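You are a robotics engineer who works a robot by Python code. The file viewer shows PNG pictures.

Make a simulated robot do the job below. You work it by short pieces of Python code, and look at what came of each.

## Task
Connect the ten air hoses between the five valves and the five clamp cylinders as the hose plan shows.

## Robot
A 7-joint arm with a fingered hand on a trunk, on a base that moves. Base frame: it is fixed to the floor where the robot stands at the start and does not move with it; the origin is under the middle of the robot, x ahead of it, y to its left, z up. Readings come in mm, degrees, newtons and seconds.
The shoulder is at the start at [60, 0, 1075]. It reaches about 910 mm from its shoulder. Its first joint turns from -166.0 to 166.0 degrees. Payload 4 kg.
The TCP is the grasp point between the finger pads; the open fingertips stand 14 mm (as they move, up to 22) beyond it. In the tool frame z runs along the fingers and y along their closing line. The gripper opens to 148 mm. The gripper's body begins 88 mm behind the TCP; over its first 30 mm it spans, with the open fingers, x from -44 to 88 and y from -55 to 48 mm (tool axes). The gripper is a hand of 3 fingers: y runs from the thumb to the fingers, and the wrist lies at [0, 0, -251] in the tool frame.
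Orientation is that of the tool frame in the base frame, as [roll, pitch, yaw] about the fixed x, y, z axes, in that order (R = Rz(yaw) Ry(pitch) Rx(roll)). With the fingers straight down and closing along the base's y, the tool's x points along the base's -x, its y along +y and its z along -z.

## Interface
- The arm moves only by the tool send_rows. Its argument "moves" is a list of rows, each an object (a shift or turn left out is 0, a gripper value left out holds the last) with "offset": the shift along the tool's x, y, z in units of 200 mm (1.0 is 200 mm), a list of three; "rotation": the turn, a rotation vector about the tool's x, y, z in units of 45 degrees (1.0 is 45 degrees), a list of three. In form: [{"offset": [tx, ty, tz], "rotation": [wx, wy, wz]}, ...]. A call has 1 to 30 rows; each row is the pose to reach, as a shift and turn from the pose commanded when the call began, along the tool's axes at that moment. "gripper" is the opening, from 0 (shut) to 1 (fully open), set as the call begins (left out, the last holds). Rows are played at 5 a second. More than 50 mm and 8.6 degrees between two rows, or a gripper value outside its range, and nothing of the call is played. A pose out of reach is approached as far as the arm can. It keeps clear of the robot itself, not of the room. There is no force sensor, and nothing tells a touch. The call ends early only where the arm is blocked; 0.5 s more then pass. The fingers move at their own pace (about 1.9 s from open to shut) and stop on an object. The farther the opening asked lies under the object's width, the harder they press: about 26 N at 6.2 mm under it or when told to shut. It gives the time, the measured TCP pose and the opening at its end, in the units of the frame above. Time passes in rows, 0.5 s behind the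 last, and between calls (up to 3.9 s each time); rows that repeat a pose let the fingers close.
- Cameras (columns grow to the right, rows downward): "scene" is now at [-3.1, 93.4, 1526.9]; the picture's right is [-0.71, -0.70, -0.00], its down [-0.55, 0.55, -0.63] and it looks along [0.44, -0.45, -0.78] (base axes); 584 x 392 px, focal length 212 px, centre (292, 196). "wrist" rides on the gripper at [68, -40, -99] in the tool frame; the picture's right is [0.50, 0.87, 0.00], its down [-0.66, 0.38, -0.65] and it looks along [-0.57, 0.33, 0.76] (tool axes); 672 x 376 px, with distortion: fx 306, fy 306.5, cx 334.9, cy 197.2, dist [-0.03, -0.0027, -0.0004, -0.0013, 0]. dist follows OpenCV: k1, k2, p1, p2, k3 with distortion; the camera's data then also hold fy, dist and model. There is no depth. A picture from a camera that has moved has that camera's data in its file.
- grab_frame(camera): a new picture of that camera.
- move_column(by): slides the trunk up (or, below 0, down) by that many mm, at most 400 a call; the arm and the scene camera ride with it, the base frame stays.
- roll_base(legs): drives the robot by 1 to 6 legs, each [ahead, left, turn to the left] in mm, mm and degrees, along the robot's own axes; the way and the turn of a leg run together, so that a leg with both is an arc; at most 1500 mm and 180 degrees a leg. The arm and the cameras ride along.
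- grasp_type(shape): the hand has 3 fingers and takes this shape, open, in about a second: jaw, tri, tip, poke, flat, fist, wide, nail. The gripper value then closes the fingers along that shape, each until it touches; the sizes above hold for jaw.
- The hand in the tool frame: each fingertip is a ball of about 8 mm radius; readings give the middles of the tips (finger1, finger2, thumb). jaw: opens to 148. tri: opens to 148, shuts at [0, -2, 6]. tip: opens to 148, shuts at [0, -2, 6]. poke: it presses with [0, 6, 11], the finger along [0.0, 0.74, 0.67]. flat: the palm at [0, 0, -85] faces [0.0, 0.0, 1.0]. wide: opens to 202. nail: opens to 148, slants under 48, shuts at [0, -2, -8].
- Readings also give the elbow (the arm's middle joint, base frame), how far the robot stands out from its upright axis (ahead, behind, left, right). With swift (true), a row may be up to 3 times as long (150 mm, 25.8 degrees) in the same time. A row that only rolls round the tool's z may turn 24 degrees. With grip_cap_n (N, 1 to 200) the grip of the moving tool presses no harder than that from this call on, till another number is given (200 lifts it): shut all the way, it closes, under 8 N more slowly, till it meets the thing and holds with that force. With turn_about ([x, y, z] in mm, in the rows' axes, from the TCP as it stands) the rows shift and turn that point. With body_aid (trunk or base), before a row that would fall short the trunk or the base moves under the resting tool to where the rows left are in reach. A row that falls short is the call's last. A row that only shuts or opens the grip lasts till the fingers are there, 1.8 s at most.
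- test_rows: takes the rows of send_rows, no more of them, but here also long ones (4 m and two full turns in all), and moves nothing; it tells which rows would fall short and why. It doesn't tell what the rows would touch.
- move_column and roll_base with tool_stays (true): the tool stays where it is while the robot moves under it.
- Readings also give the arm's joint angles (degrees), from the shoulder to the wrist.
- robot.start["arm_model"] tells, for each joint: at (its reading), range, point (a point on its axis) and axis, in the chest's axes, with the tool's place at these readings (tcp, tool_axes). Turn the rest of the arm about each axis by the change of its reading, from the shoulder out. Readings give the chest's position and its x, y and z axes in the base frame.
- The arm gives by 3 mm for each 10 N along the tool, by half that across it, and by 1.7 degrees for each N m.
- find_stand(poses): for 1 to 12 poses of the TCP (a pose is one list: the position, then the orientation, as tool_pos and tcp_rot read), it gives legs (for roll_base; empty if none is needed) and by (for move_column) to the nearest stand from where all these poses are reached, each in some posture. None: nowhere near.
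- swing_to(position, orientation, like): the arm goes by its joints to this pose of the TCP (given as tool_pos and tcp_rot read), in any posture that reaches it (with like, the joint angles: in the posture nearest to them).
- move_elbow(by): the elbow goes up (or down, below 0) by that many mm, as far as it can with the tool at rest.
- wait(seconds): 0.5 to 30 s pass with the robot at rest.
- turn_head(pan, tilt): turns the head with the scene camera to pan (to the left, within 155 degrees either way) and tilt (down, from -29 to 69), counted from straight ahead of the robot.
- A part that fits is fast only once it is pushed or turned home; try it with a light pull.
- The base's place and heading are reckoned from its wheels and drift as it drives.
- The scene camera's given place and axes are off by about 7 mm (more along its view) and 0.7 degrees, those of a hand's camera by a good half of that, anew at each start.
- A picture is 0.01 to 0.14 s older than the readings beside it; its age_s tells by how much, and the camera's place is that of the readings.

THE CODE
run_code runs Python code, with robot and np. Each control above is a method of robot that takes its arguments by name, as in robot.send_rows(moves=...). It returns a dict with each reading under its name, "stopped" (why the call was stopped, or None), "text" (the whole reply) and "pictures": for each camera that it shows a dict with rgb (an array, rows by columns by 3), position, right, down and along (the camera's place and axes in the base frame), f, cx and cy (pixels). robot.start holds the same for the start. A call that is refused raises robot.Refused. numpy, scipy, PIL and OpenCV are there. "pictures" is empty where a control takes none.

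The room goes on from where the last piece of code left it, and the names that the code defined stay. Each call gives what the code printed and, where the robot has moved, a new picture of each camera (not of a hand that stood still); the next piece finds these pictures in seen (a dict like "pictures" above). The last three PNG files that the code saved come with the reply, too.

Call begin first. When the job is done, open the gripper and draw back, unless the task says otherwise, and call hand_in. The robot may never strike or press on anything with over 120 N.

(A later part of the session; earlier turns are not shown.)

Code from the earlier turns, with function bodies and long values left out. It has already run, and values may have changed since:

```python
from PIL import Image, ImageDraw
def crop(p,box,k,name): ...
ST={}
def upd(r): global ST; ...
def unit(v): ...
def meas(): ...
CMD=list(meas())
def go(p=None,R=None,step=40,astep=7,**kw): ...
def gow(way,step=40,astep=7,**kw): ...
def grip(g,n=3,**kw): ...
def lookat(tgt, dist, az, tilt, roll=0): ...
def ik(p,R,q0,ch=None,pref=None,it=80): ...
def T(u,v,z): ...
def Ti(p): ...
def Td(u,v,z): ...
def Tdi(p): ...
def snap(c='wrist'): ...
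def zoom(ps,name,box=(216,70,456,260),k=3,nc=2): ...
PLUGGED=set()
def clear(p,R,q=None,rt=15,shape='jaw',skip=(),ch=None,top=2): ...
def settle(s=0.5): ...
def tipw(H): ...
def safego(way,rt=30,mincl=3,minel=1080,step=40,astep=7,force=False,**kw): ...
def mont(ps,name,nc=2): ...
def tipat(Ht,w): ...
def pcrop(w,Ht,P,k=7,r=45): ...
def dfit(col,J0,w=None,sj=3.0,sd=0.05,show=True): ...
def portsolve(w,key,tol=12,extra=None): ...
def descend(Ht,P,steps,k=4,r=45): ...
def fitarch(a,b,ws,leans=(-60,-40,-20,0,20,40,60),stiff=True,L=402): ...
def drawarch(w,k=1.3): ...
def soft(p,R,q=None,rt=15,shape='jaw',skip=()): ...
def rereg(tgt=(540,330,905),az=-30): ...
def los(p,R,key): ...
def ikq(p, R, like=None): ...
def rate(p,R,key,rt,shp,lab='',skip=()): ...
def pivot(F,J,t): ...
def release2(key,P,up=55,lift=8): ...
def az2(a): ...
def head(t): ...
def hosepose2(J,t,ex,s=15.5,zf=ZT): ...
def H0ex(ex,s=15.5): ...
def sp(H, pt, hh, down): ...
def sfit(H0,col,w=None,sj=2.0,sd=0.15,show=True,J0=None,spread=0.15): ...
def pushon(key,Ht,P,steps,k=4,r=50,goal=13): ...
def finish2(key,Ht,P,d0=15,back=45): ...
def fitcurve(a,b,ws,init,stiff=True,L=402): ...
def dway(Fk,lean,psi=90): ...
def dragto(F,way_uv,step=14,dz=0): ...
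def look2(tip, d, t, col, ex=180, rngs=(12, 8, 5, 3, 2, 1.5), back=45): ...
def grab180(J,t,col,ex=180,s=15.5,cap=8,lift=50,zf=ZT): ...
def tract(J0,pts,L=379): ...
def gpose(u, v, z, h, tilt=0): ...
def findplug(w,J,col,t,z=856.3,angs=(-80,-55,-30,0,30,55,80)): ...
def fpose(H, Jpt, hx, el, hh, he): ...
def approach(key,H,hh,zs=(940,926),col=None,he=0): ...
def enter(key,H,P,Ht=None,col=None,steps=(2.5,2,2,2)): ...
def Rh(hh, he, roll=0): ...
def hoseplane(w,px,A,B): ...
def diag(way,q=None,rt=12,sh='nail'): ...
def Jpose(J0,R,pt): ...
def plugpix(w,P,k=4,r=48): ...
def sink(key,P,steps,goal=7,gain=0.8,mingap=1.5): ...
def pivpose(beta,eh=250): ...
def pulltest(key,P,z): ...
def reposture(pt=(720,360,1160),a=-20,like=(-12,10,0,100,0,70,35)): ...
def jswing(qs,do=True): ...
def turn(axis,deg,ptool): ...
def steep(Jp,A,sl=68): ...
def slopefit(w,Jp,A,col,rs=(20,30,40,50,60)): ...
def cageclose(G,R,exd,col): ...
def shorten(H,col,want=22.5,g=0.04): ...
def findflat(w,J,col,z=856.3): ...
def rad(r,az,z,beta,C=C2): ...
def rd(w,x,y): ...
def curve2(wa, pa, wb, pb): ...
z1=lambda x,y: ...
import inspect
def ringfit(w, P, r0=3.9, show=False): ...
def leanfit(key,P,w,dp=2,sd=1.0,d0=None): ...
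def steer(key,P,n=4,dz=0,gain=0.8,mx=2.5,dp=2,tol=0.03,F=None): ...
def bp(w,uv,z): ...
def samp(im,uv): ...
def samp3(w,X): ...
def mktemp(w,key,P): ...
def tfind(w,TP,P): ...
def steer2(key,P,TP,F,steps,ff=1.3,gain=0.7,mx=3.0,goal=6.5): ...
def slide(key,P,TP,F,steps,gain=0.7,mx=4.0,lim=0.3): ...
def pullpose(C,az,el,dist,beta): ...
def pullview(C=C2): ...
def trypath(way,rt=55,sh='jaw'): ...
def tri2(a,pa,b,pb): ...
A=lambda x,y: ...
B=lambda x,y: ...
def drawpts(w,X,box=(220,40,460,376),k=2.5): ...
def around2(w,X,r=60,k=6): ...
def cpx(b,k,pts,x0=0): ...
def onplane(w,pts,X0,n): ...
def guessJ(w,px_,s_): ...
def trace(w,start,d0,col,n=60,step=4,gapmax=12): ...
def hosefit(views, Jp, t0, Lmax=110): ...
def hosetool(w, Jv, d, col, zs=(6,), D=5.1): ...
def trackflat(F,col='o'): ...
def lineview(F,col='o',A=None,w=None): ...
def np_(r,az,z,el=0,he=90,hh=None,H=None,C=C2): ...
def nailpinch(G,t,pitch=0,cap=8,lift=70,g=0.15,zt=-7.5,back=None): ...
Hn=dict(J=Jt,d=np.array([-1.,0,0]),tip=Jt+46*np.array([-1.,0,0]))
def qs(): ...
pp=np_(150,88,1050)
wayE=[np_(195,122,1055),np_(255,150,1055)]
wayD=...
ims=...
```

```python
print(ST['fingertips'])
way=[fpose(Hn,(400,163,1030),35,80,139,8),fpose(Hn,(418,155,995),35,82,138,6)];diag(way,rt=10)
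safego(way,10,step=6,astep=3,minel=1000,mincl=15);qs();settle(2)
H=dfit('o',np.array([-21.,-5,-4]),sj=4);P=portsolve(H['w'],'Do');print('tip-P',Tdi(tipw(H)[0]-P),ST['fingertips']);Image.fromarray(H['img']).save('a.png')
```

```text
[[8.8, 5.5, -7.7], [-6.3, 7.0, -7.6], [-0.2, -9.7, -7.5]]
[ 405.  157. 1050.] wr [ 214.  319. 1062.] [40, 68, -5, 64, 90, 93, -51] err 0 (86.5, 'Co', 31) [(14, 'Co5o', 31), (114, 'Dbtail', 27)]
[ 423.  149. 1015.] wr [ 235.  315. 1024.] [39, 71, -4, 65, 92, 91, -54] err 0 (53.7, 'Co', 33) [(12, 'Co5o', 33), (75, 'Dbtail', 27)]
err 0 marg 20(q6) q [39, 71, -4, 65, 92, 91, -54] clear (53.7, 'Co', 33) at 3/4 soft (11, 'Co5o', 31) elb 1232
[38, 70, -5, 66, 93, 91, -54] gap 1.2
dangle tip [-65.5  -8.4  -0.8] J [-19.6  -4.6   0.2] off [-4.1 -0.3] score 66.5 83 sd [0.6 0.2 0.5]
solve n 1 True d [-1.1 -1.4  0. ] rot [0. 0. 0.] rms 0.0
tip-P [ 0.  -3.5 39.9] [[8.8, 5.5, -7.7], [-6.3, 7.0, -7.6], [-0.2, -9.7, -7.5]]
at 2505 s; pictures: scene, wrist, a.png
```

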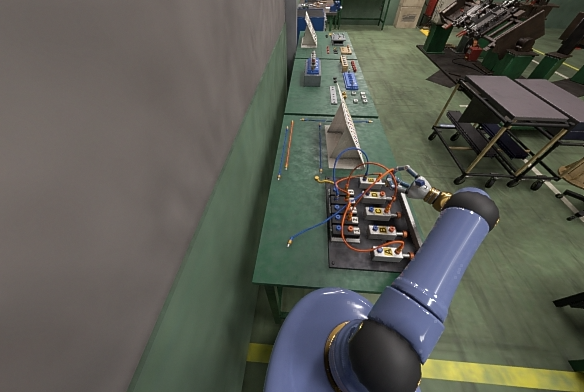

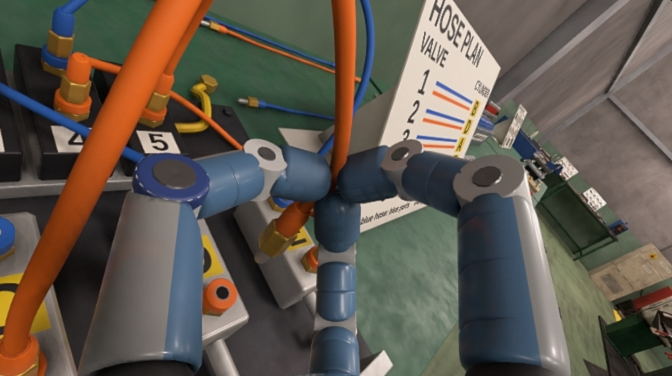

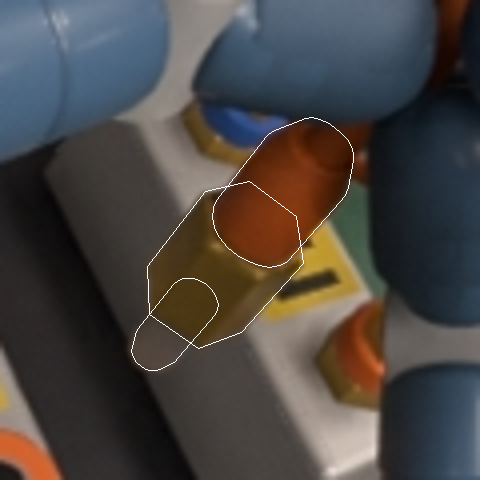

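```python
for h_ in (18,8):
    e=P-tipw(H)[0];go(CMD[0]+[e[0],e[1],e[2]+h_],step=3);settle(1.5)
    H=dfit('o',H['J'],sj=3,sd=0.08);Pn=portsolve(H['w'],'Do');P=P if Pn is None else Pn;print('tip-P',Tdi(tipw(H)[0]-P),ST['finger_gap'])
    if h_==18: wT=H['w'];TP=mktemp(wT,'Do',P)
mont([H['img'],pcrop(H['w'],H,P,6,40)],'a.png',2)
```

```text
dangle tip [-65.2 -10.3  -1.9] J [-19.7  -4.5   0.3] off [-3.5  2.5] score 75.8 98 sd [0.4 0.1 0.4]
solve n 1 True d [-0.9 -1.9  0.1] rot [0. 0. 0.] rms 0.0
tip-P [ 0.4  2.1 19. ] 1.2
dangle tip [-65.  -11.4   0.2] J [-19.5  -4.5   0. ] off [-0.6  1.6] score 69.5 90 sd [0.5 0.1 0.4]
solve n 1 True d [-1.7 -1.6  0.1] rot [0. 0. 0.] rms 0.0
tip-P [ 2.8 -0.8  7.1] 1.2
at 2514 s; pictures: scene, wrist, a.png
```

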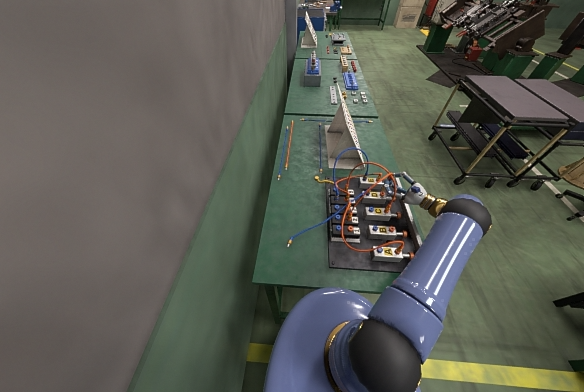

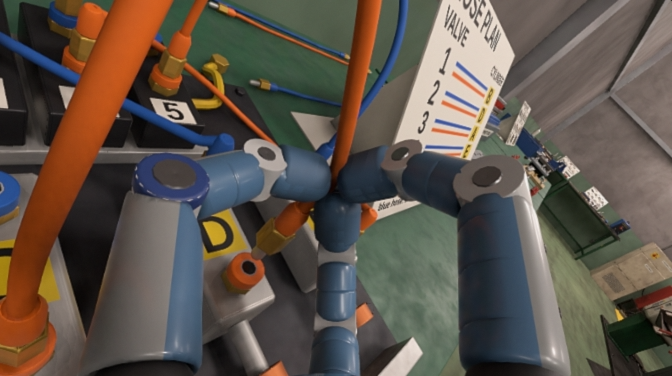

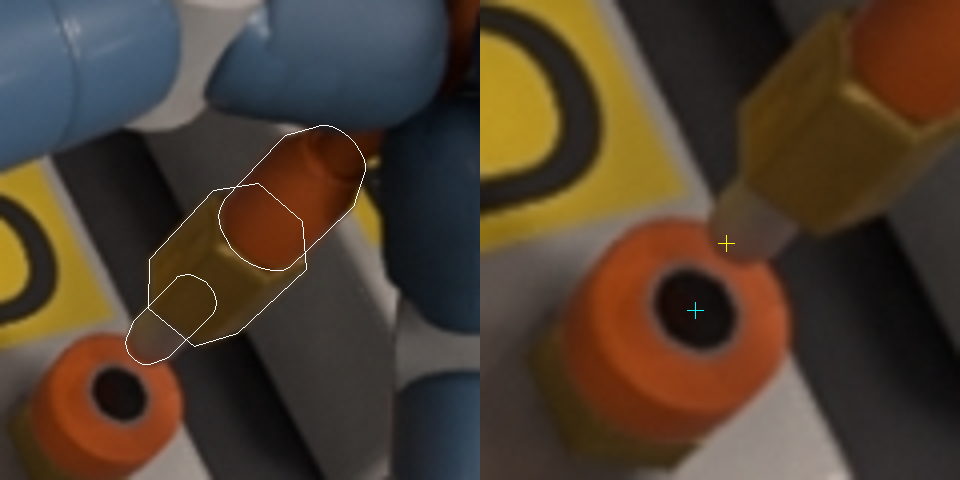

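```python
def avgdangle(H,key,P,n=3):
    ts=[];Js=[];Ps=[]
    for i in range(n):
        settle(0.7);H=dfit(key[1],H['J'],sj=2,sd=0.08,show=False);ts.append(H['tip']);Js.append(H['J']);Pn=portsolve(H['w'],key) if i==0 else None
        if Pn is not None: P=Pn
    print('tips',np.round(ts,1).tolist());H['tip']=np.mean(ts,0);H['J']=np.mean(Js,0);H['d']=unit(H['tip']-H['J']);print('tip-P',Tdi(tipw(H)[0]-P),'off',Tdi(tipw(H)[1])[:2]*57);return H,P
settle(2);H,P=avgdangle(H,'Do',P);Ht=dict(tip=H['tip'],d=H['d'])
e=P-tipw(H)[0];go(CMD[0]+[e[0],e[1],e[2]+4],step=1.5);settle(1.5);w=snap();Pr=tfind(w,TP,P);e=Pr-tipat(Ht,w)[0];print('P-tip',Tdi(e));go(CMD[0]+[e[0],e[1],0],step=1);settle(1.5)
descend(Ht,P,(0.1,2,2,2,1.5),k=6,r=26)
```

```text
solve n 1 True d [-1.7 -1.6  0.1] rot [0. 0. 0.] rms 0.0
tips [[-65.1, -11.4, 0.3], [-65.3, -11.3, 0.5], [-64.9, -11.4, 0.2]]
tip-P [ 2.8 -0.9  7.1] off [-0.5  1.5]
[port [-0.5  0.8] ncc 0.92] P-tip [ 0.1  0.6 -4.7]
cmd 1.3 meas -3.8 lag [-1.1 -0.   5.1] gap 1.2
cmd 3.3 meas -1.2 lag [ 0.4 -0.6  4.5] gap 1.2
cmd 5.3 meas 0.2 lag [ 0.9 -1.7  5.1] gap 1.2
cmd 7.3 meas 0.5 lag [ 0.6 -0.2  6.8] gap 1.2
cmd 8.8 meas 3.4 lag [0.6 0.8 5.4] gap 1.1
at 2525 s; pictures: scene, wrist, a.png
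```

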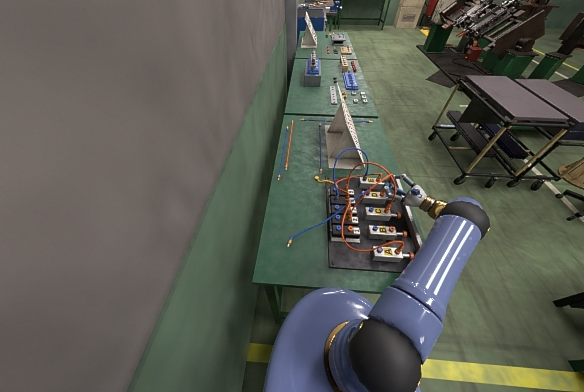

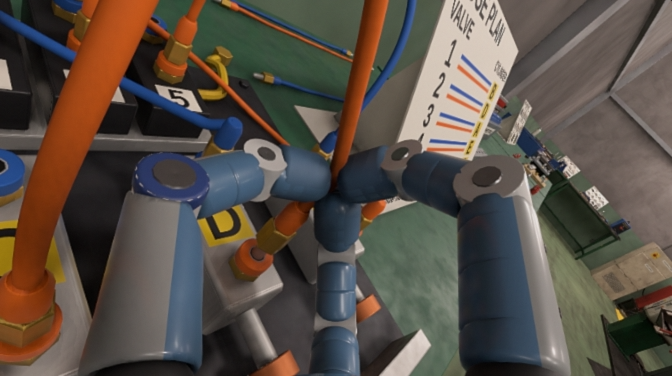

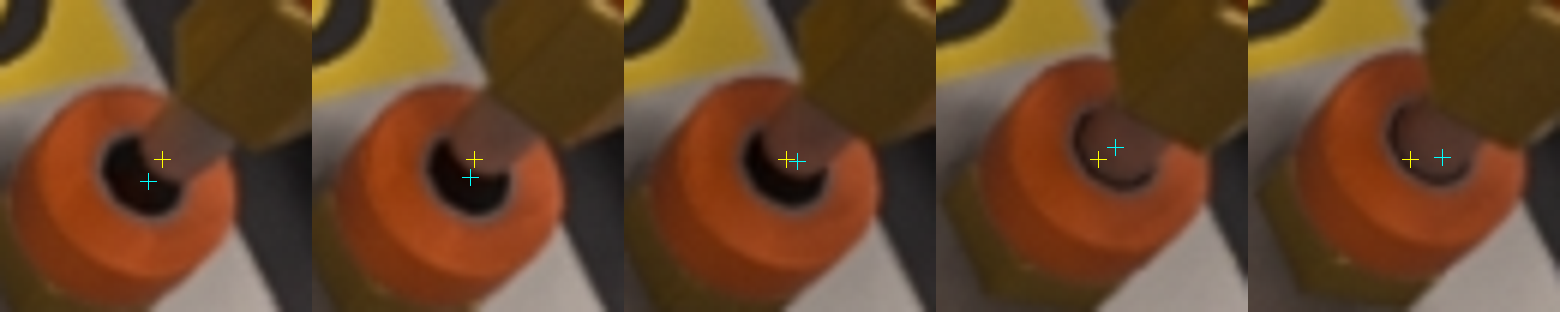

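```python
print(grip(0,n=2,grip_cap_n=12));w=snap();Pr=tfind(w,TP,P);F=leanfit('Do',Pr,w,3,2.5)
def push3(key,P,TP,F,steps,gain=0.6,mx=2.0,goal=13.3,lim=0.17):
    ims=[]
    for dz in steps:
        e=F['d']*[1,1,0]*44*gain;m=np.linalg.norm(e);e=e*min(1,mx/max(m,1e-6))
        go(CMD[0]+e-[0,0,dz],step=1.5);w=snap();Pr=tfind(w,TP,P) if F['depth']<7 else P;F=leanfit(key,Pr,w,F['depth']+1,3,F['d']);ims.append(plugpix(w,Pr+[0,0,10],4,55));print('    gap',ST['finger_gap'],'lag',Tdi(meas()[0]-CMD[0]))
        if F['depth']>goal or np.linalg.norm(F['d'][:2])>lim: break
    mont(ims[-4:],'a.png',min(4,len(ims)));return F
F=push3('Do',P,TP,F,(2,2,2,2))
```

```text
(0.9, [[8.5, 6.3, -6.7], [-6.3, 7.0, -7.6], [-0.2, -9.7, -7.5]])
[port [1.3 1. ] ncc 0.87] depth 2.5 lean(top) [ 1.7 -1. ] score 63.4 82 tcp-P [ 0.6 -1.8 62.5]
[port [0.8 0.8] ncc 0.87] depth 3.3 lean(top) [ 0.6 -0.9] score 63.4 81 tcp-P [-0.7 -2.  60.7]
    gap 0.0 lag [-0.3  0.1  5.5]
[port [1.2 2. ] ncc 0.84] depth 4.1 lean(top) [0.9 2.5] score 58.8 78 tcp-P [-1.7 -2.  60. ]
    gap 0.1 lag [-0.7  0.8  6.8]
[port [-1.3  1.3] ncc 0.83] depth 7.4 lean(top) [0.5 0.2] score 64.2 81 tcp-P [ 1.3 -4.3 57.2]
    gap 0.0 lag [ 0.2 -1.   6. ]
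depth 8.9 lean(top) [0.7 0.5] score 59.7 76 tcp-P [-0.6 -1.9 56.4]
    gap 0.0 lag [-0.1  0.1  7.2]
at 2529 s; pictures: scene, wrist, a.png
```

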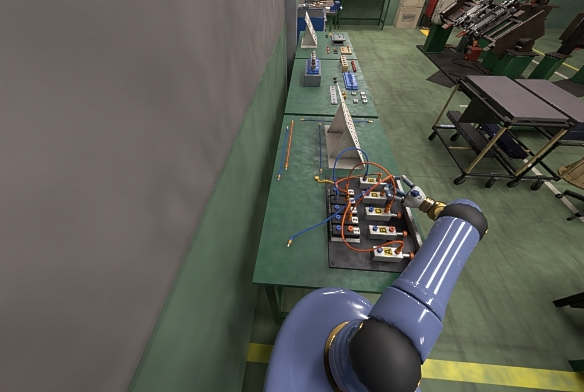

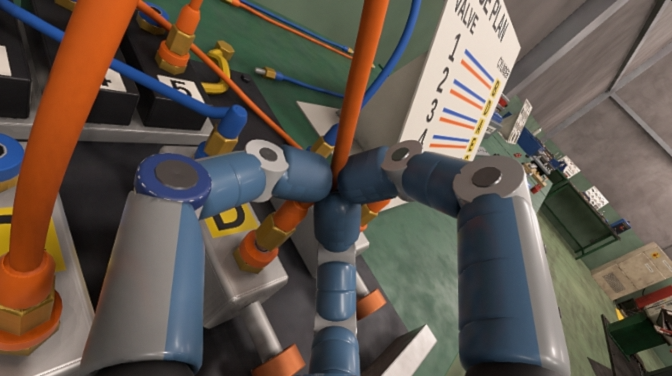

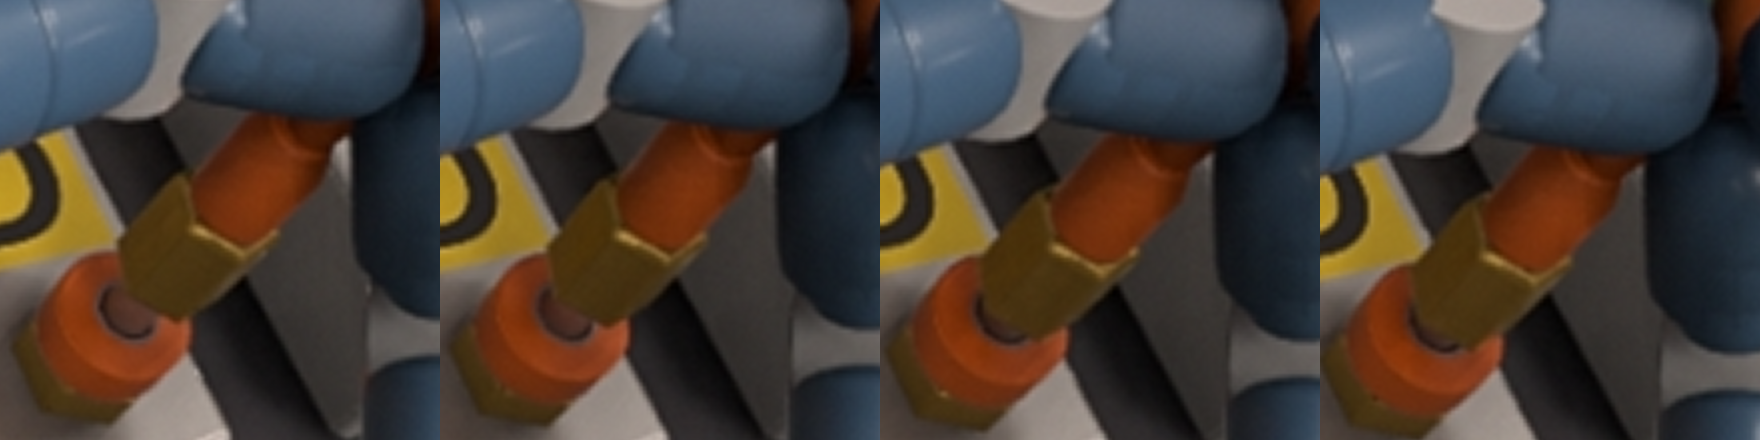

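```python
print(grip(0,n=2,grip_cap_n=16));P=P+Td(0.3,0.8,0);F=push3('Do',P,TP,F,(2,2,2,2),gain=0.4)
```

```text
(0.0, [[8.5, 6.3, -6.7], [-6.2, 5.9, -7.9], [-0.5, -9.0, -7.5]])
depth 8.3 lean(top) [1.6 0.7] score 56.1 76 tcp-P [-0.4 -2.  53.2]
    gap 0.0 lag [0.6 1.  6. ]
depth 8.2 lean(top) [2.  1.2] score 54.0 75 tcp-P [-1.5 -3.8 53. ]
    gap 0.0 lag [-0.  -0.5  7.8]
depth 6.1 lean(top) [2.4 3.1] score 51.0 68 tcp-P [-3.2 -3.1 51.7]
    gap 0.0 lag [-1.1  0.5  8.5]
[port [-0.2  0.3] ncc 0.81] depth 7.5 lean(top) [3.  2.1] score 52.3 68 tcp-P [-3.3 -3.8 50. ]
    gap 0.0 lag [-0.6  1.   8.8]
at 2532 s; pictures: scene, wrist, a.png
```

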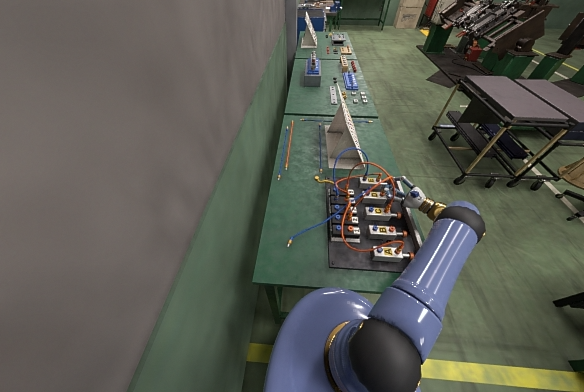

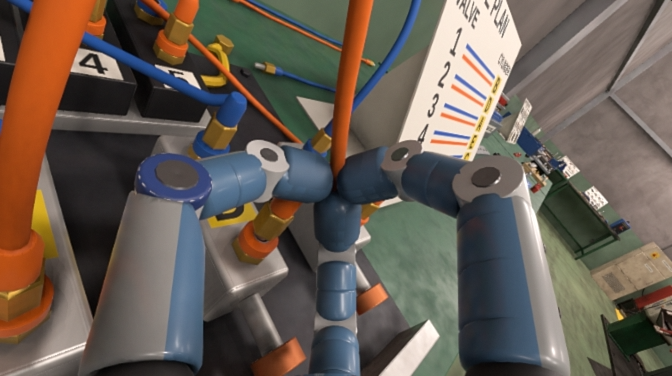

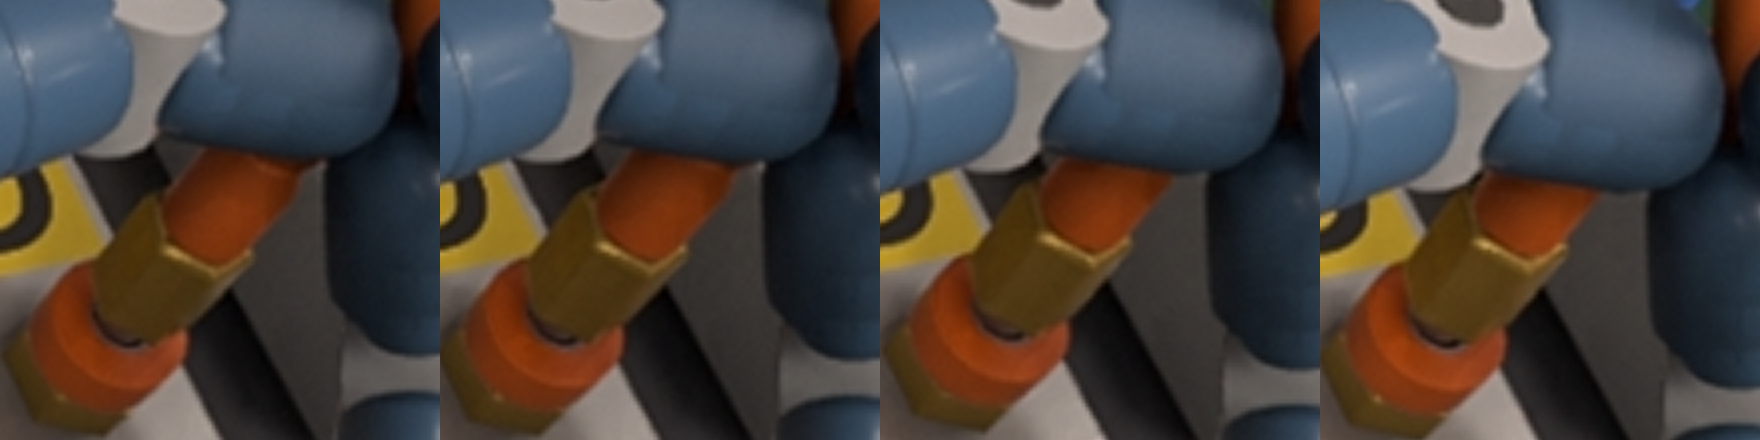

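```python
go(CMD[0]+[0,0,8]+Td(2,1,0),step=2);print(grip(0.16,n=4));settle(0.5);w=snap();F=leanfit('Do',P,w,8,3)
PIN=np.array([-6.75,-3.9,-8.])
def pin(P,z,hh,he,roll=-30,back=0):
    R=Rh(hh,he,roll);return (P+[0,0,z]-R@(PIN+[0,0,back]),R)
for hh in (138,145):
  for he in (15,25,35):
    for roll in (-30,-20):
      o=[]
      for z_,rt in ((30,22),(18,16)):
        p_,R_=pin(P,z_,hh,he,roll);qq,e,_=ik(p_,R_,np.array(ST['joint angles']));o+=[clear(p_,R_,qq,rt,'nail',skip=('Do',),top=1)[0],soft(p_,R_,qq,rt,'nail')[0][:2]]
      print(hh,he,roll,round(e),int(qq[3]),o)
Image.fromarray(F['img']).save('a.png')
```

```text
(24.0, [[17.1, 10.4, -7.9], [-17.1, 9.2, -7.9], [0.6, -20.2, -7.5]])
depth 8.6 lean(top) [ 1.6 -0.5] score 60.2 80 tcp-P [-1.1 -3.3 54.1]
138 15 -30 0 64 [(0.5, 'Co', 33), (4, 'Co5o'), (4.0, 'Co', 33), (3, 'Co5o')]
138 15 -20 0 63 [(-1.4, 'Co', 33), (4, 'Co5o'), (2.2, 'Co', 33), (2, 'Co5o')]
138 25 -30 0 67 [(0.5, 'Co', 33), (-7, 'Co5o'), (4.0, 'Co', 33), (-10, 'Co5o')]
138 25 -20 0 67 [(2.3, 'Co', 33), (-8, 'Co5o'), (2.7, 'Co', 33), (-12, 'Co5o')]
138 35 -30 0 69 [(2.7, 'Co', 31), (-18, 'Co5o'), (4.5, 'Co', 33), (-22, 'Co5o')]
138 35 -20 0 68 [(6.6, 'Co', 31), (-19, 'Co5o'), (5.4, 'Co', 33), (-22, 'Co5o')]
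145 15 -30 0 52 [(3.7, 'Co', 31), (13, 'Co5o'), (8.7, 'Co', 31), (12, 'Co5o')]
145 15 -20 0 51 [(2.4, 'Co', 31), (9, 'Co5o'), (7.3, 'Co', 31), (12, 'Co5o')]
145 25 -30 0 56 [(2.9, 'Co', 31), (1, 'Co5o'), (8.1, 'Co', 31), (-1, 'Co5o')]
145 25 -20 0 56 [(2.3, 'Co', 31), (1, 'Co5o'), (7.4, 'Co', 31), (-1, 'Co5o')]
145 35 -30 0 59 [(2.7, 'Co', 31), (-12, 'Co5o'), (8.1, 'Co', 31), (-15, 'Co5o')]
145 35 -20 0 59 [(3.9, 'Co', 31), (-11, 'Co5o'), (8.1, 'Co', 31), (-14, 'Co5o')]
at 2536 s; pictures: scene, wrist, a.png
```

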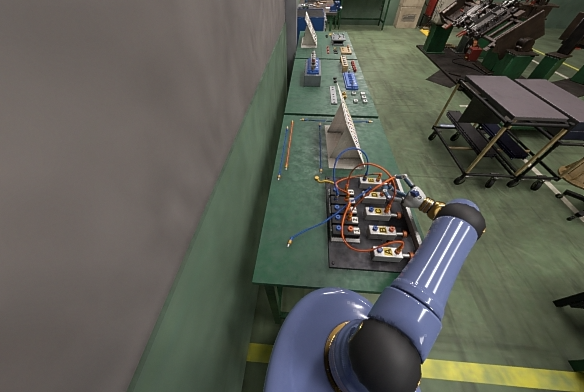

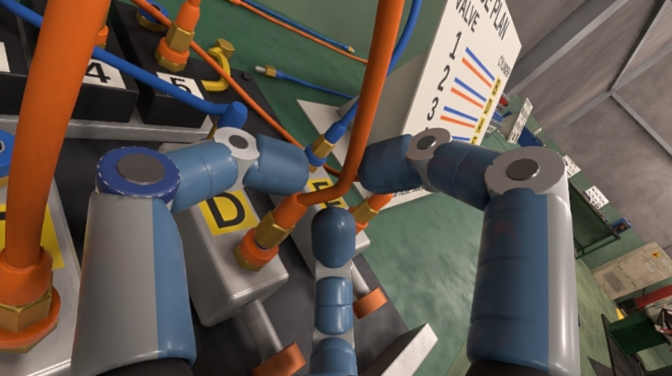

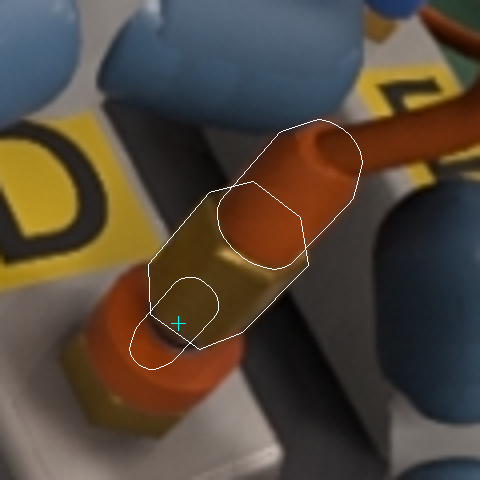

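```python
lagz=5.0;Pc=P-[0,0,lagz]
way=[(CMD[0]-22*CMD[1][:,2],CMD[1]),pin(Pc,42,148,15,-29,24),pin(Pc,30,148,15,-29,22),pin(Pc,30,148,15,-29,0)];diag([(p+[0,0,lagz],R_) for p,R_ in way],rt=20)
gow(way[:3],step=4,astep=3);settle(0.5);w1=snap();Pr=tfind(w1,TP,P);F=leanfit('Do',Pr,w1,8.5,3);print(Tdi(meas()[0]-CMD[0]));Image.fromarray(F['img']).save('a.png')
```

```text
[401. 165. 970.] wr [213. 331. 978.] [41, 78, -6, 59, 93, 94, -55] err 0 (4.3, 'Co', 31) [(2, 'Co5o', 31), (72, 'Dbtail', 25)]
[407. 161. 968.] wr [ 202.  290. 1033.] [37, 79, -13, 48, 83, 94, -67] err 0 (8.6, 'Co', 31) [(16, 'Co5o', 31), (70, 'Dbtail', 24)]
[409. 160. 956.] wr [ 203.  289. 1021.] [37, 80, -12, 46, 84, 94, -67] err 0 (7.4, 'Co', 31) [(15, 'Co5o', 31), (67, 'Dbtail', 24)]
[427. 149. 950.] wr [ 221.  277. 1015.] [35, 80, -12, 47, 84, 92, -68] err 0 (5.9, 'Co', 31) [(15, 'Co5o', 31), (46, 'Dbtail', 24)]
[port [-2.8 -0.1] ncc 0.49] depth 8.1 lean(top) [4.4 1.6] score 21.1 23 tcp-P [-7.8  6.3 41.1]
[-0.8  0.2  4.9]
at 2541 s; pictures: scene, wrist, a.png
```

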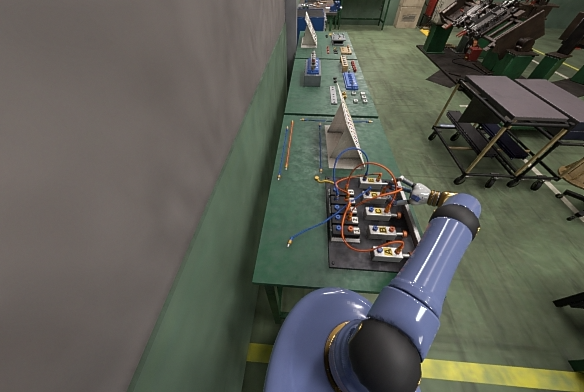

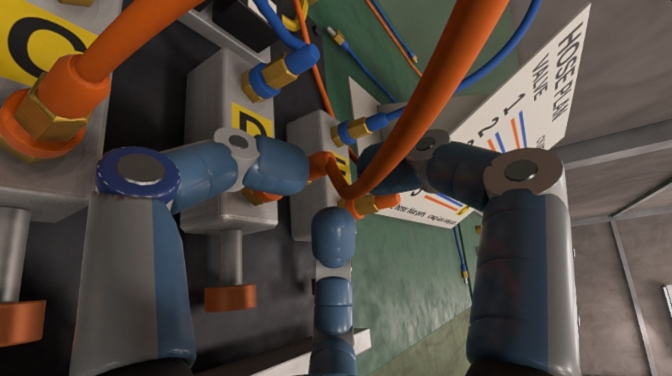

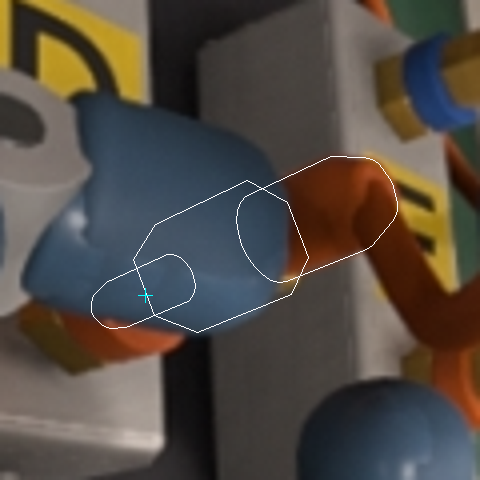

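```python
go(*way[3],step=3);settle(0.5);w1=snap();F=leanfit('Do',P,w1,8.5,3);p_,R_=meas();print('sleeve in tool',((P+[0,0,30]-p_)@R_).round(1),ST['fingertips']);crop(w1,(200,90,460,330),4,'a.png')
```

```text
depth 9.8 lean(top) [ 2.3 -0.7] score 55.3 71 tcp-P [ 9.5 -5.2 35.2]
sleeve in tool [-7.1 -3.2 -9.1] [[17.1, 10.4, -7.9], [-17.1, 9.2, -7.9], [0.6, -20.2, -7.5]]
at 2543 s; pictures: scene, wrist, a.png
```

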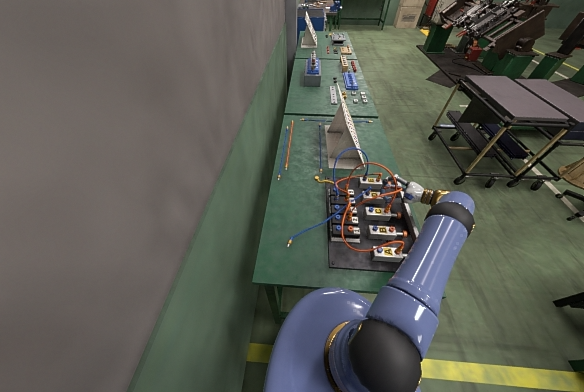

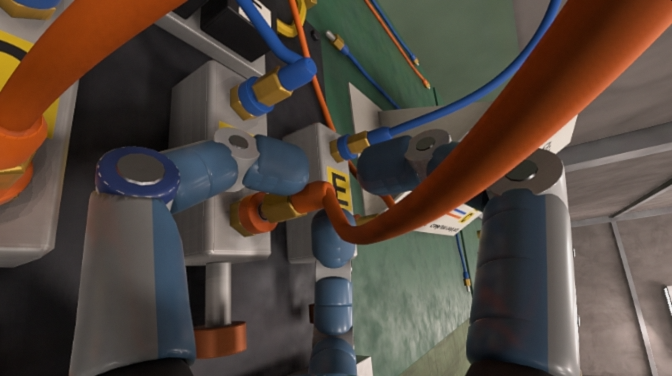

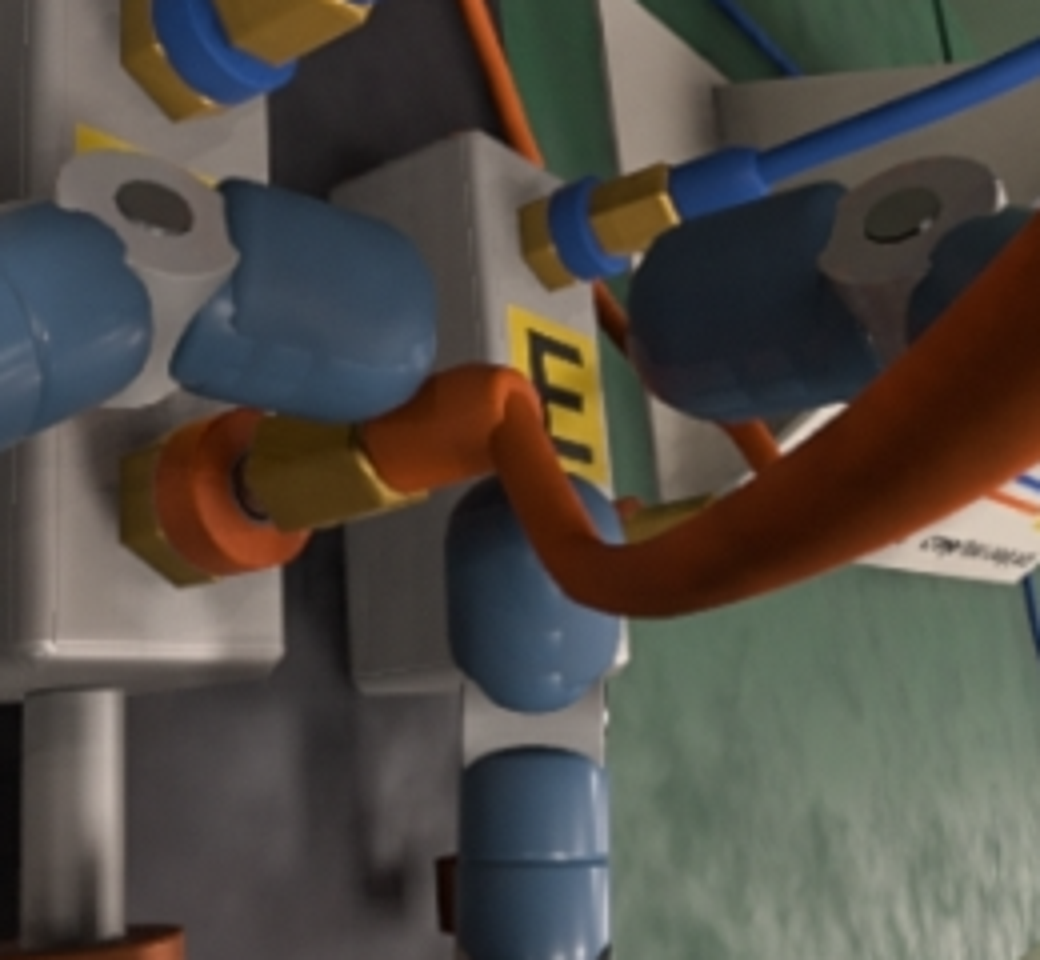

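```python
go(CMD[0]-[0,0,1.5],step=1);print(grip(0,n=5,grip_cap_n=18));ims=[snap()];z0=meas()[0][2];c0=CMD[0][2]
for i in range(4):
    go(CMD[0]-[0,0,2.5],step=1.5);w=snap();ims.append(w);print('cmd %.1f meas %.1f'%(c0-CMD[0][2],z0-meas()[0][2]),'lag',Tdi(meas()[0]-CMD[0]),'gap',ST['finger_gap'],ST['fingertips'])
    if z0-meas()[0][2]>5.5: break
zoom(ims,'a.png',(220,130,380,270),3,3)
```

```text
(9.4, [[6.5, 4.1, -9.7], [-8.0, 5.4, -9.5], [-0.1, -14.0, -8.8]])
cmd 2.5 meas -0.2 lag [0.3 0.1 6.4] gap 9.0 [[6.3, 3.6, -10.2], [-6.6, 6.2, -9.2], [0.6, -13.6, -8.5]]
cmd 5.0 meas -0.5 lag [0.7 0.3 9.2] gap 8.9 [[7.1, 4.2, -10.4], [-6.6, 6.2, -9.2], [0.6, -13.6, -8.5]]
cmd 7.5 meas 2.2 lag [1.1 2.1 9. ] gap 8.9 [[7.0, 5.3, -9.6], [-6.7, 6.9, -9.0], [-0.2, -13.8, -10.4]]
cmd 10.0 meas 5.6 lag [1.1 0.5 8.1] gap 8.9 [[7.0, 5.3, -9.6], [-6.7, 6.9, -9.0], [-0.4, -13.2, -9.9]]
at 2548 s; pictures: scene, wrist, a.png
```

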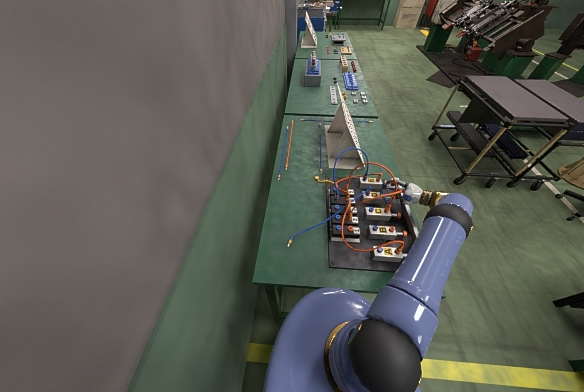

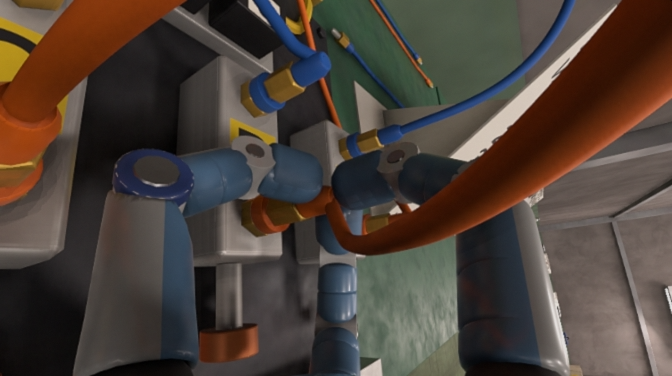

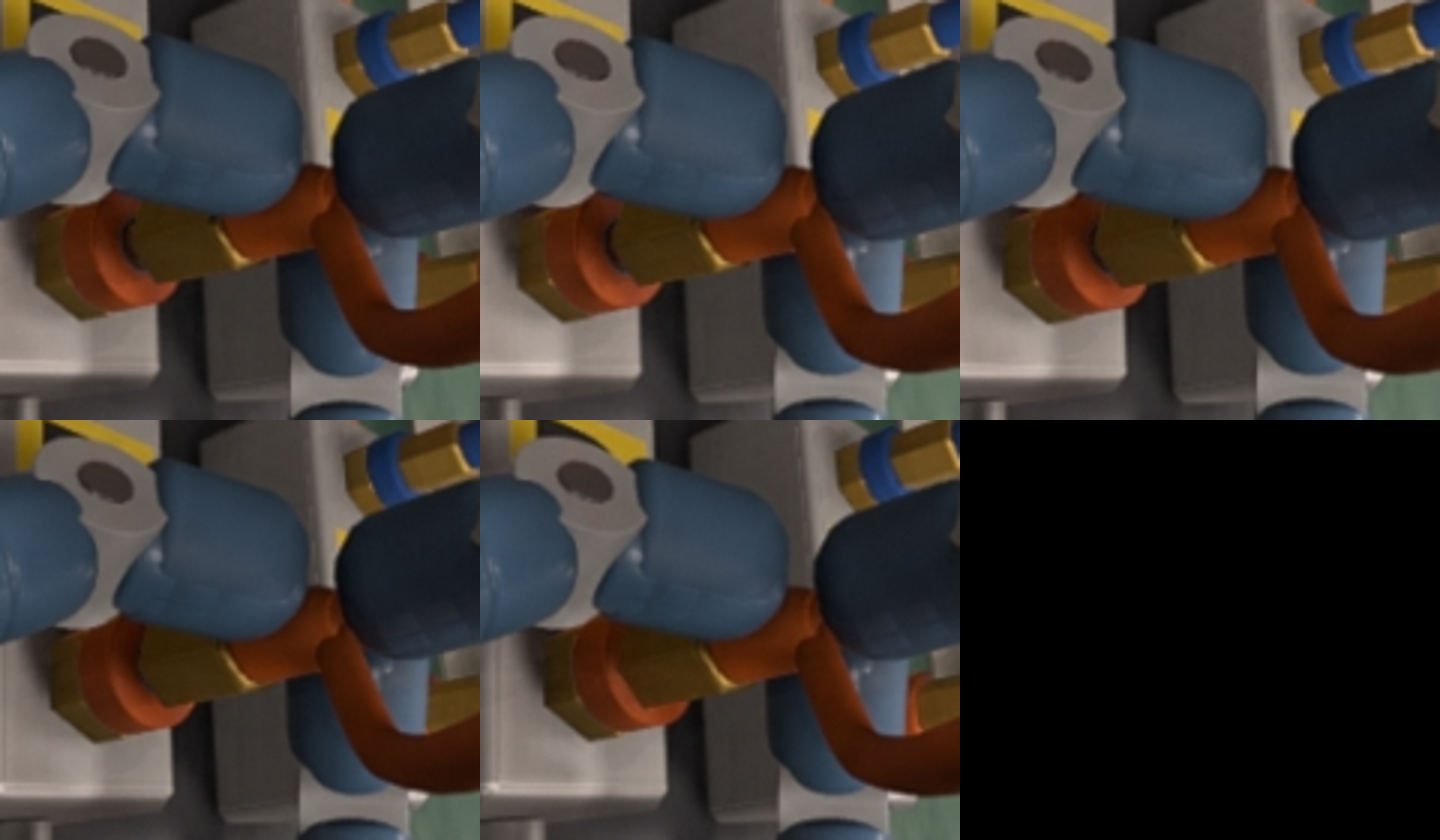

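```python
ims=[]
for dz in (-2,6,5,-5):
    go(CMD[0]+[0,0,dz],step=1.5);w=snap();ims.append(w);print('cmd %.1f meas %.1f'%(c0-CMD[0][2],z0-meas()[0][2]),'lag',Tdi(meas()[0]-CMD[0]),'gap',ST['finger_gap'])
print(grip(0.22,n=4));settle(0.5);w=snap();ims.append(w);F=leanfit('Do',P,w,13,3);zoom(ims,'a.png',(220,130,380,270),3,3)
```

```text
cmd 12.0 meas 6.1 lag [1.  0.4 9.6] gap 8.9
cmd 6.0 meas 5.1 lag [0.8 0.2 4.6] gap 8.7
cmd 1.0 meas 0.2 lag [ 2.1 -1.5  4.5] gap 6.4
cmd 6.0 meas 0.0 lag [ 1.9 -0.1  9.7] gap 3.0
(33.3, [[20.7, 12.3, -8.2], [-21.4, 12.5, -7.7], [-1.0, -24.7, -8.5]])
depth 15.7 lean(top) [-0.7 -1.9] score 58.1 72 tcp-P [ 9.5 -5.4 27.6]
at 2554 s; pictures: scene, wrist, a.png
```

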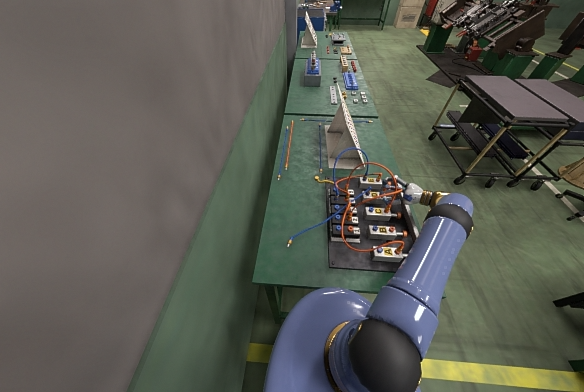

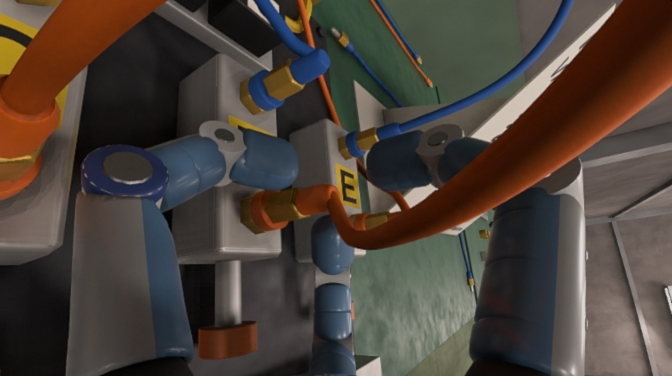

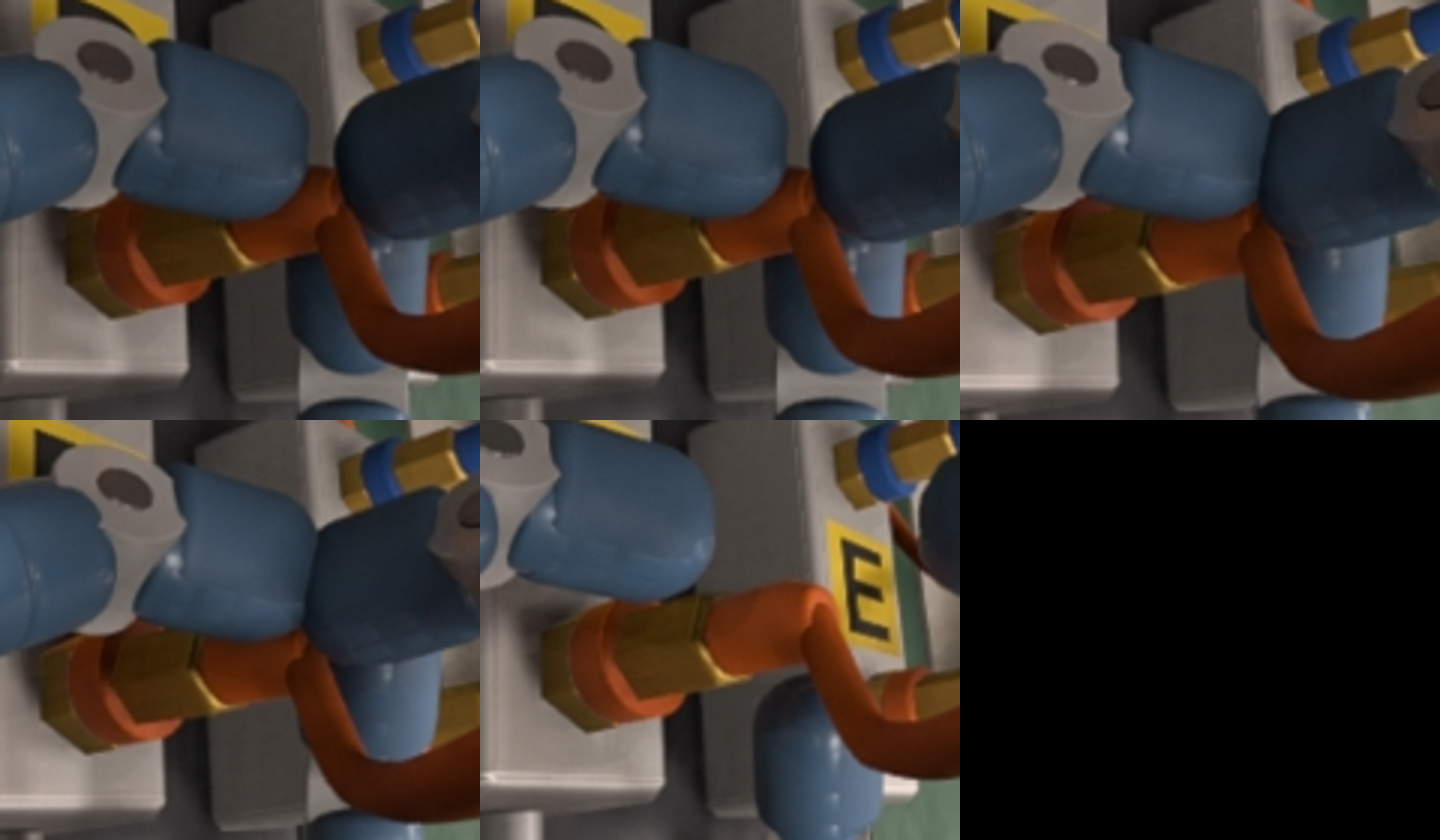

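```python
PLUGGED.add('Do');R=CMD[1];ims=[]
for d_ in ([0,5,-12],[0,2,-20],[0,0,-22],[0,0,-25]):
    go(CMD[0]+R@d_+[0,0,2],step=4);ims.append(snap())
mont(ims,'a.png',2)
```

```text
at 2560 s; pictures: scene, wrist, a.png
```

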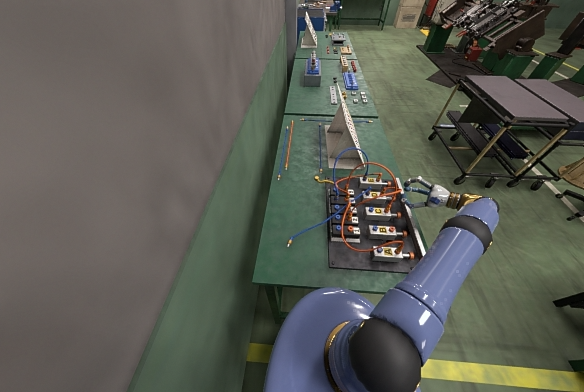

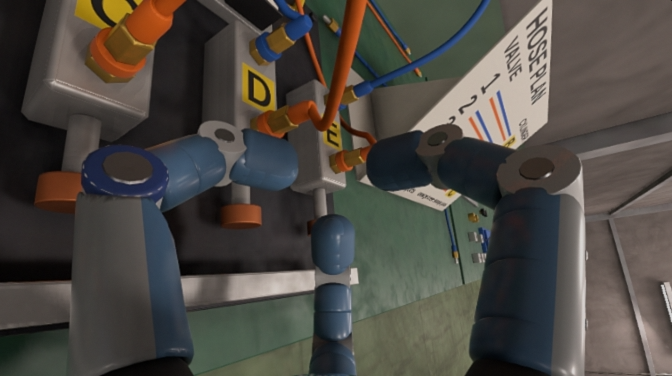

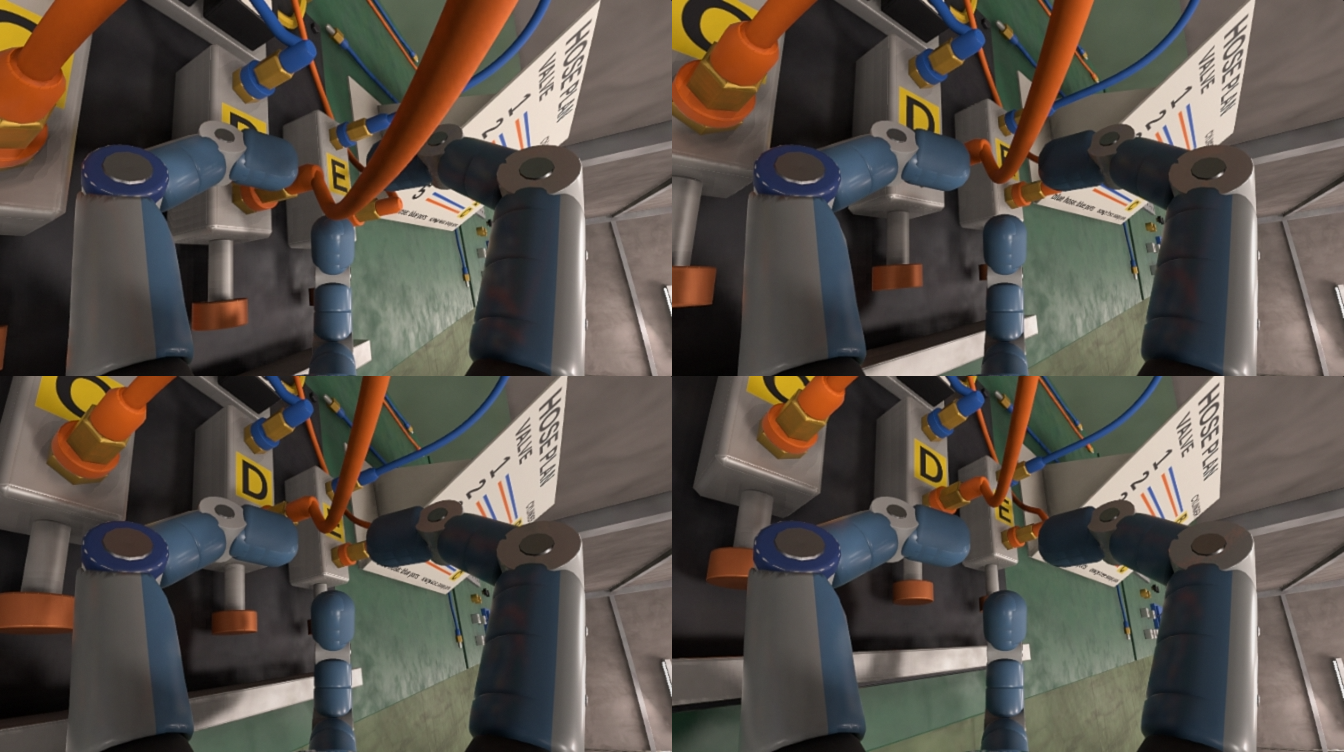

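```python
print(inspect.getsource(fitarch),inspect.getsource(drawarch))
safego([(CMD[0]-35*R[:,2]+[0,0,25],R)],25,step=12,minel=1000);grip(0.8,n=2)
way=[lookat(T(480,220,960),330,-35,62)];diag(way,rt=70);safego(way,70,step=15,astep=5,minel=1000);settle(0.5);v1=snap()
way=[lookat(T(490,240,960),340,-75,50)];diag(way,rt=70);safego(way,70,step=15,astep=5,minel=1000);settle(0.5);v2=snap();s=snap('scene');mont([v1,v2],'a.png',1)
```

```text
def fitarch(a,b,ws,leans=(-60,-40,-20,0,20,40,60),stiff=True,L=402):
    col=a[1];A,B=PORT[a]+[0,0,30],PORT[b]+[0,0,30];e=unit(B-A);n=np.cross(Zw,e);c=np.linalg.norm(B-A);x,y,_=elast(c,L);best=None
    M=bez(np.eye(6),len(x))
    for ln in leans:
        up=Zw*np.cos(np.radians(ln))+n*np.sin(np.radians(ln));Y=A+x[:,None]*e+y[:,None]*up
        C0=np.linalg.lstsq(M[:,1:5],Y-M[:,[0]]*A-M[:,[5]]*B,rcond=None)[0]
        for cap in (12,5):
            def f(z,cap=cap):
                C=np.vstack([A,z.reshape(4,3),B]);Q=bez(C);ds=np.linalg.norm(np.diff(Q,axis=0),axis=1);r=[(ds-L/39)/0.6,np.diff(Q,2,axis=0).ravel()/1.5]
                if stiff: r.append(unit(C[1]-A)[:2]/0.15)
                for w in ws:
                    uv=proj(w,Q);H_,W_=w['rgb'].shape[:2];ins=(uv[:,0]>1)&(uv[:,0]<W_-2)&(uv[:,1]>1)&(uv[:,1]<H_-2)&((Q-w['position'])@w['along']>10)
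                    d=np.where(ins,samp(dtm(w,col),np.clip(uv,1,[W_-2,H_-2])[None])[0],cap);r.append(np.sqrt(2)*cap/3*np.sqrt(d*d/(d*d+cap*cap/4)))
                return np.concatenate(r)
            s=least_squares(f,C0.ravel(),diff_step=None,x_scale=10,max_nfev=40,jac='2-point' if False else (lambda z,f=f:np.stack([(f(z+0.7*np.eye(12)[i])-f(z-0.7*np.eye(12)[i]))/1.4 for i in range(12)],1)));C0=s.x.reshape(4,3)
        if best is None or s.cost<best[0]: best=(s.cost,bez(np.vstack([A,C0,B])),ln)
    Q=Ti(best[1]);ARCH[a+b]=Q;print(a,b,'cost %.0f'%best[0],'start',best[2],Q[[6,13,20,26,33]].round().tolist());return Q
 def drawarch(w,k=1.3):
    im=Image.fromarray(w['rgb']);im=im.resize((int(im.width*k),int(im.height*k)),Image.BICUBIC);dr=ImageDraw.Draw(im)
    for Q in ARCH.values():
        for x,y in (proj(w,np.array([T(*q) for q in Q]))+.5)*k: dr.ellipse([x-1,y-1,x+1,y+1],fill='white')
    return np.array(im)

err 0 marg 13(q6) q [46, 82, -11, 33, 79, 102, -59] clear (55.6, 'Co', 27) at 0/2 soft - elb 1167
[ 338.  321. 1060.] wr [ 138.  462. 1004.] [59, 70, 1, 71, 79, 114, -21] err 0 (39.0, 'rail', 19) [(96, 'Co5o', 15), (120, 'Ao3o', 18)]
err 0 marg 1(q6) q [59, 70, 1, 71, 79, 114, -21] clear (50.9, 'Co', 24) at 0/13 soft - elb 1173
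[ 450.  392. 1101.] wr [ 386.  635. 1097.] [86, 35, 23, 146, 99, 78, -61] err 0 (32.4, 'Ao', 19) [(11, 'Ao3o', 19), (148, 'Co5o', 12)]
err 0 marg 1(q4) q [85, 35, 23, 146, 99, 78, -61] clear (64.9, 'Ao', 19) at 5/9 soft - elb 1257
at 2570 s; pictures: scene, wrist, a.png
```

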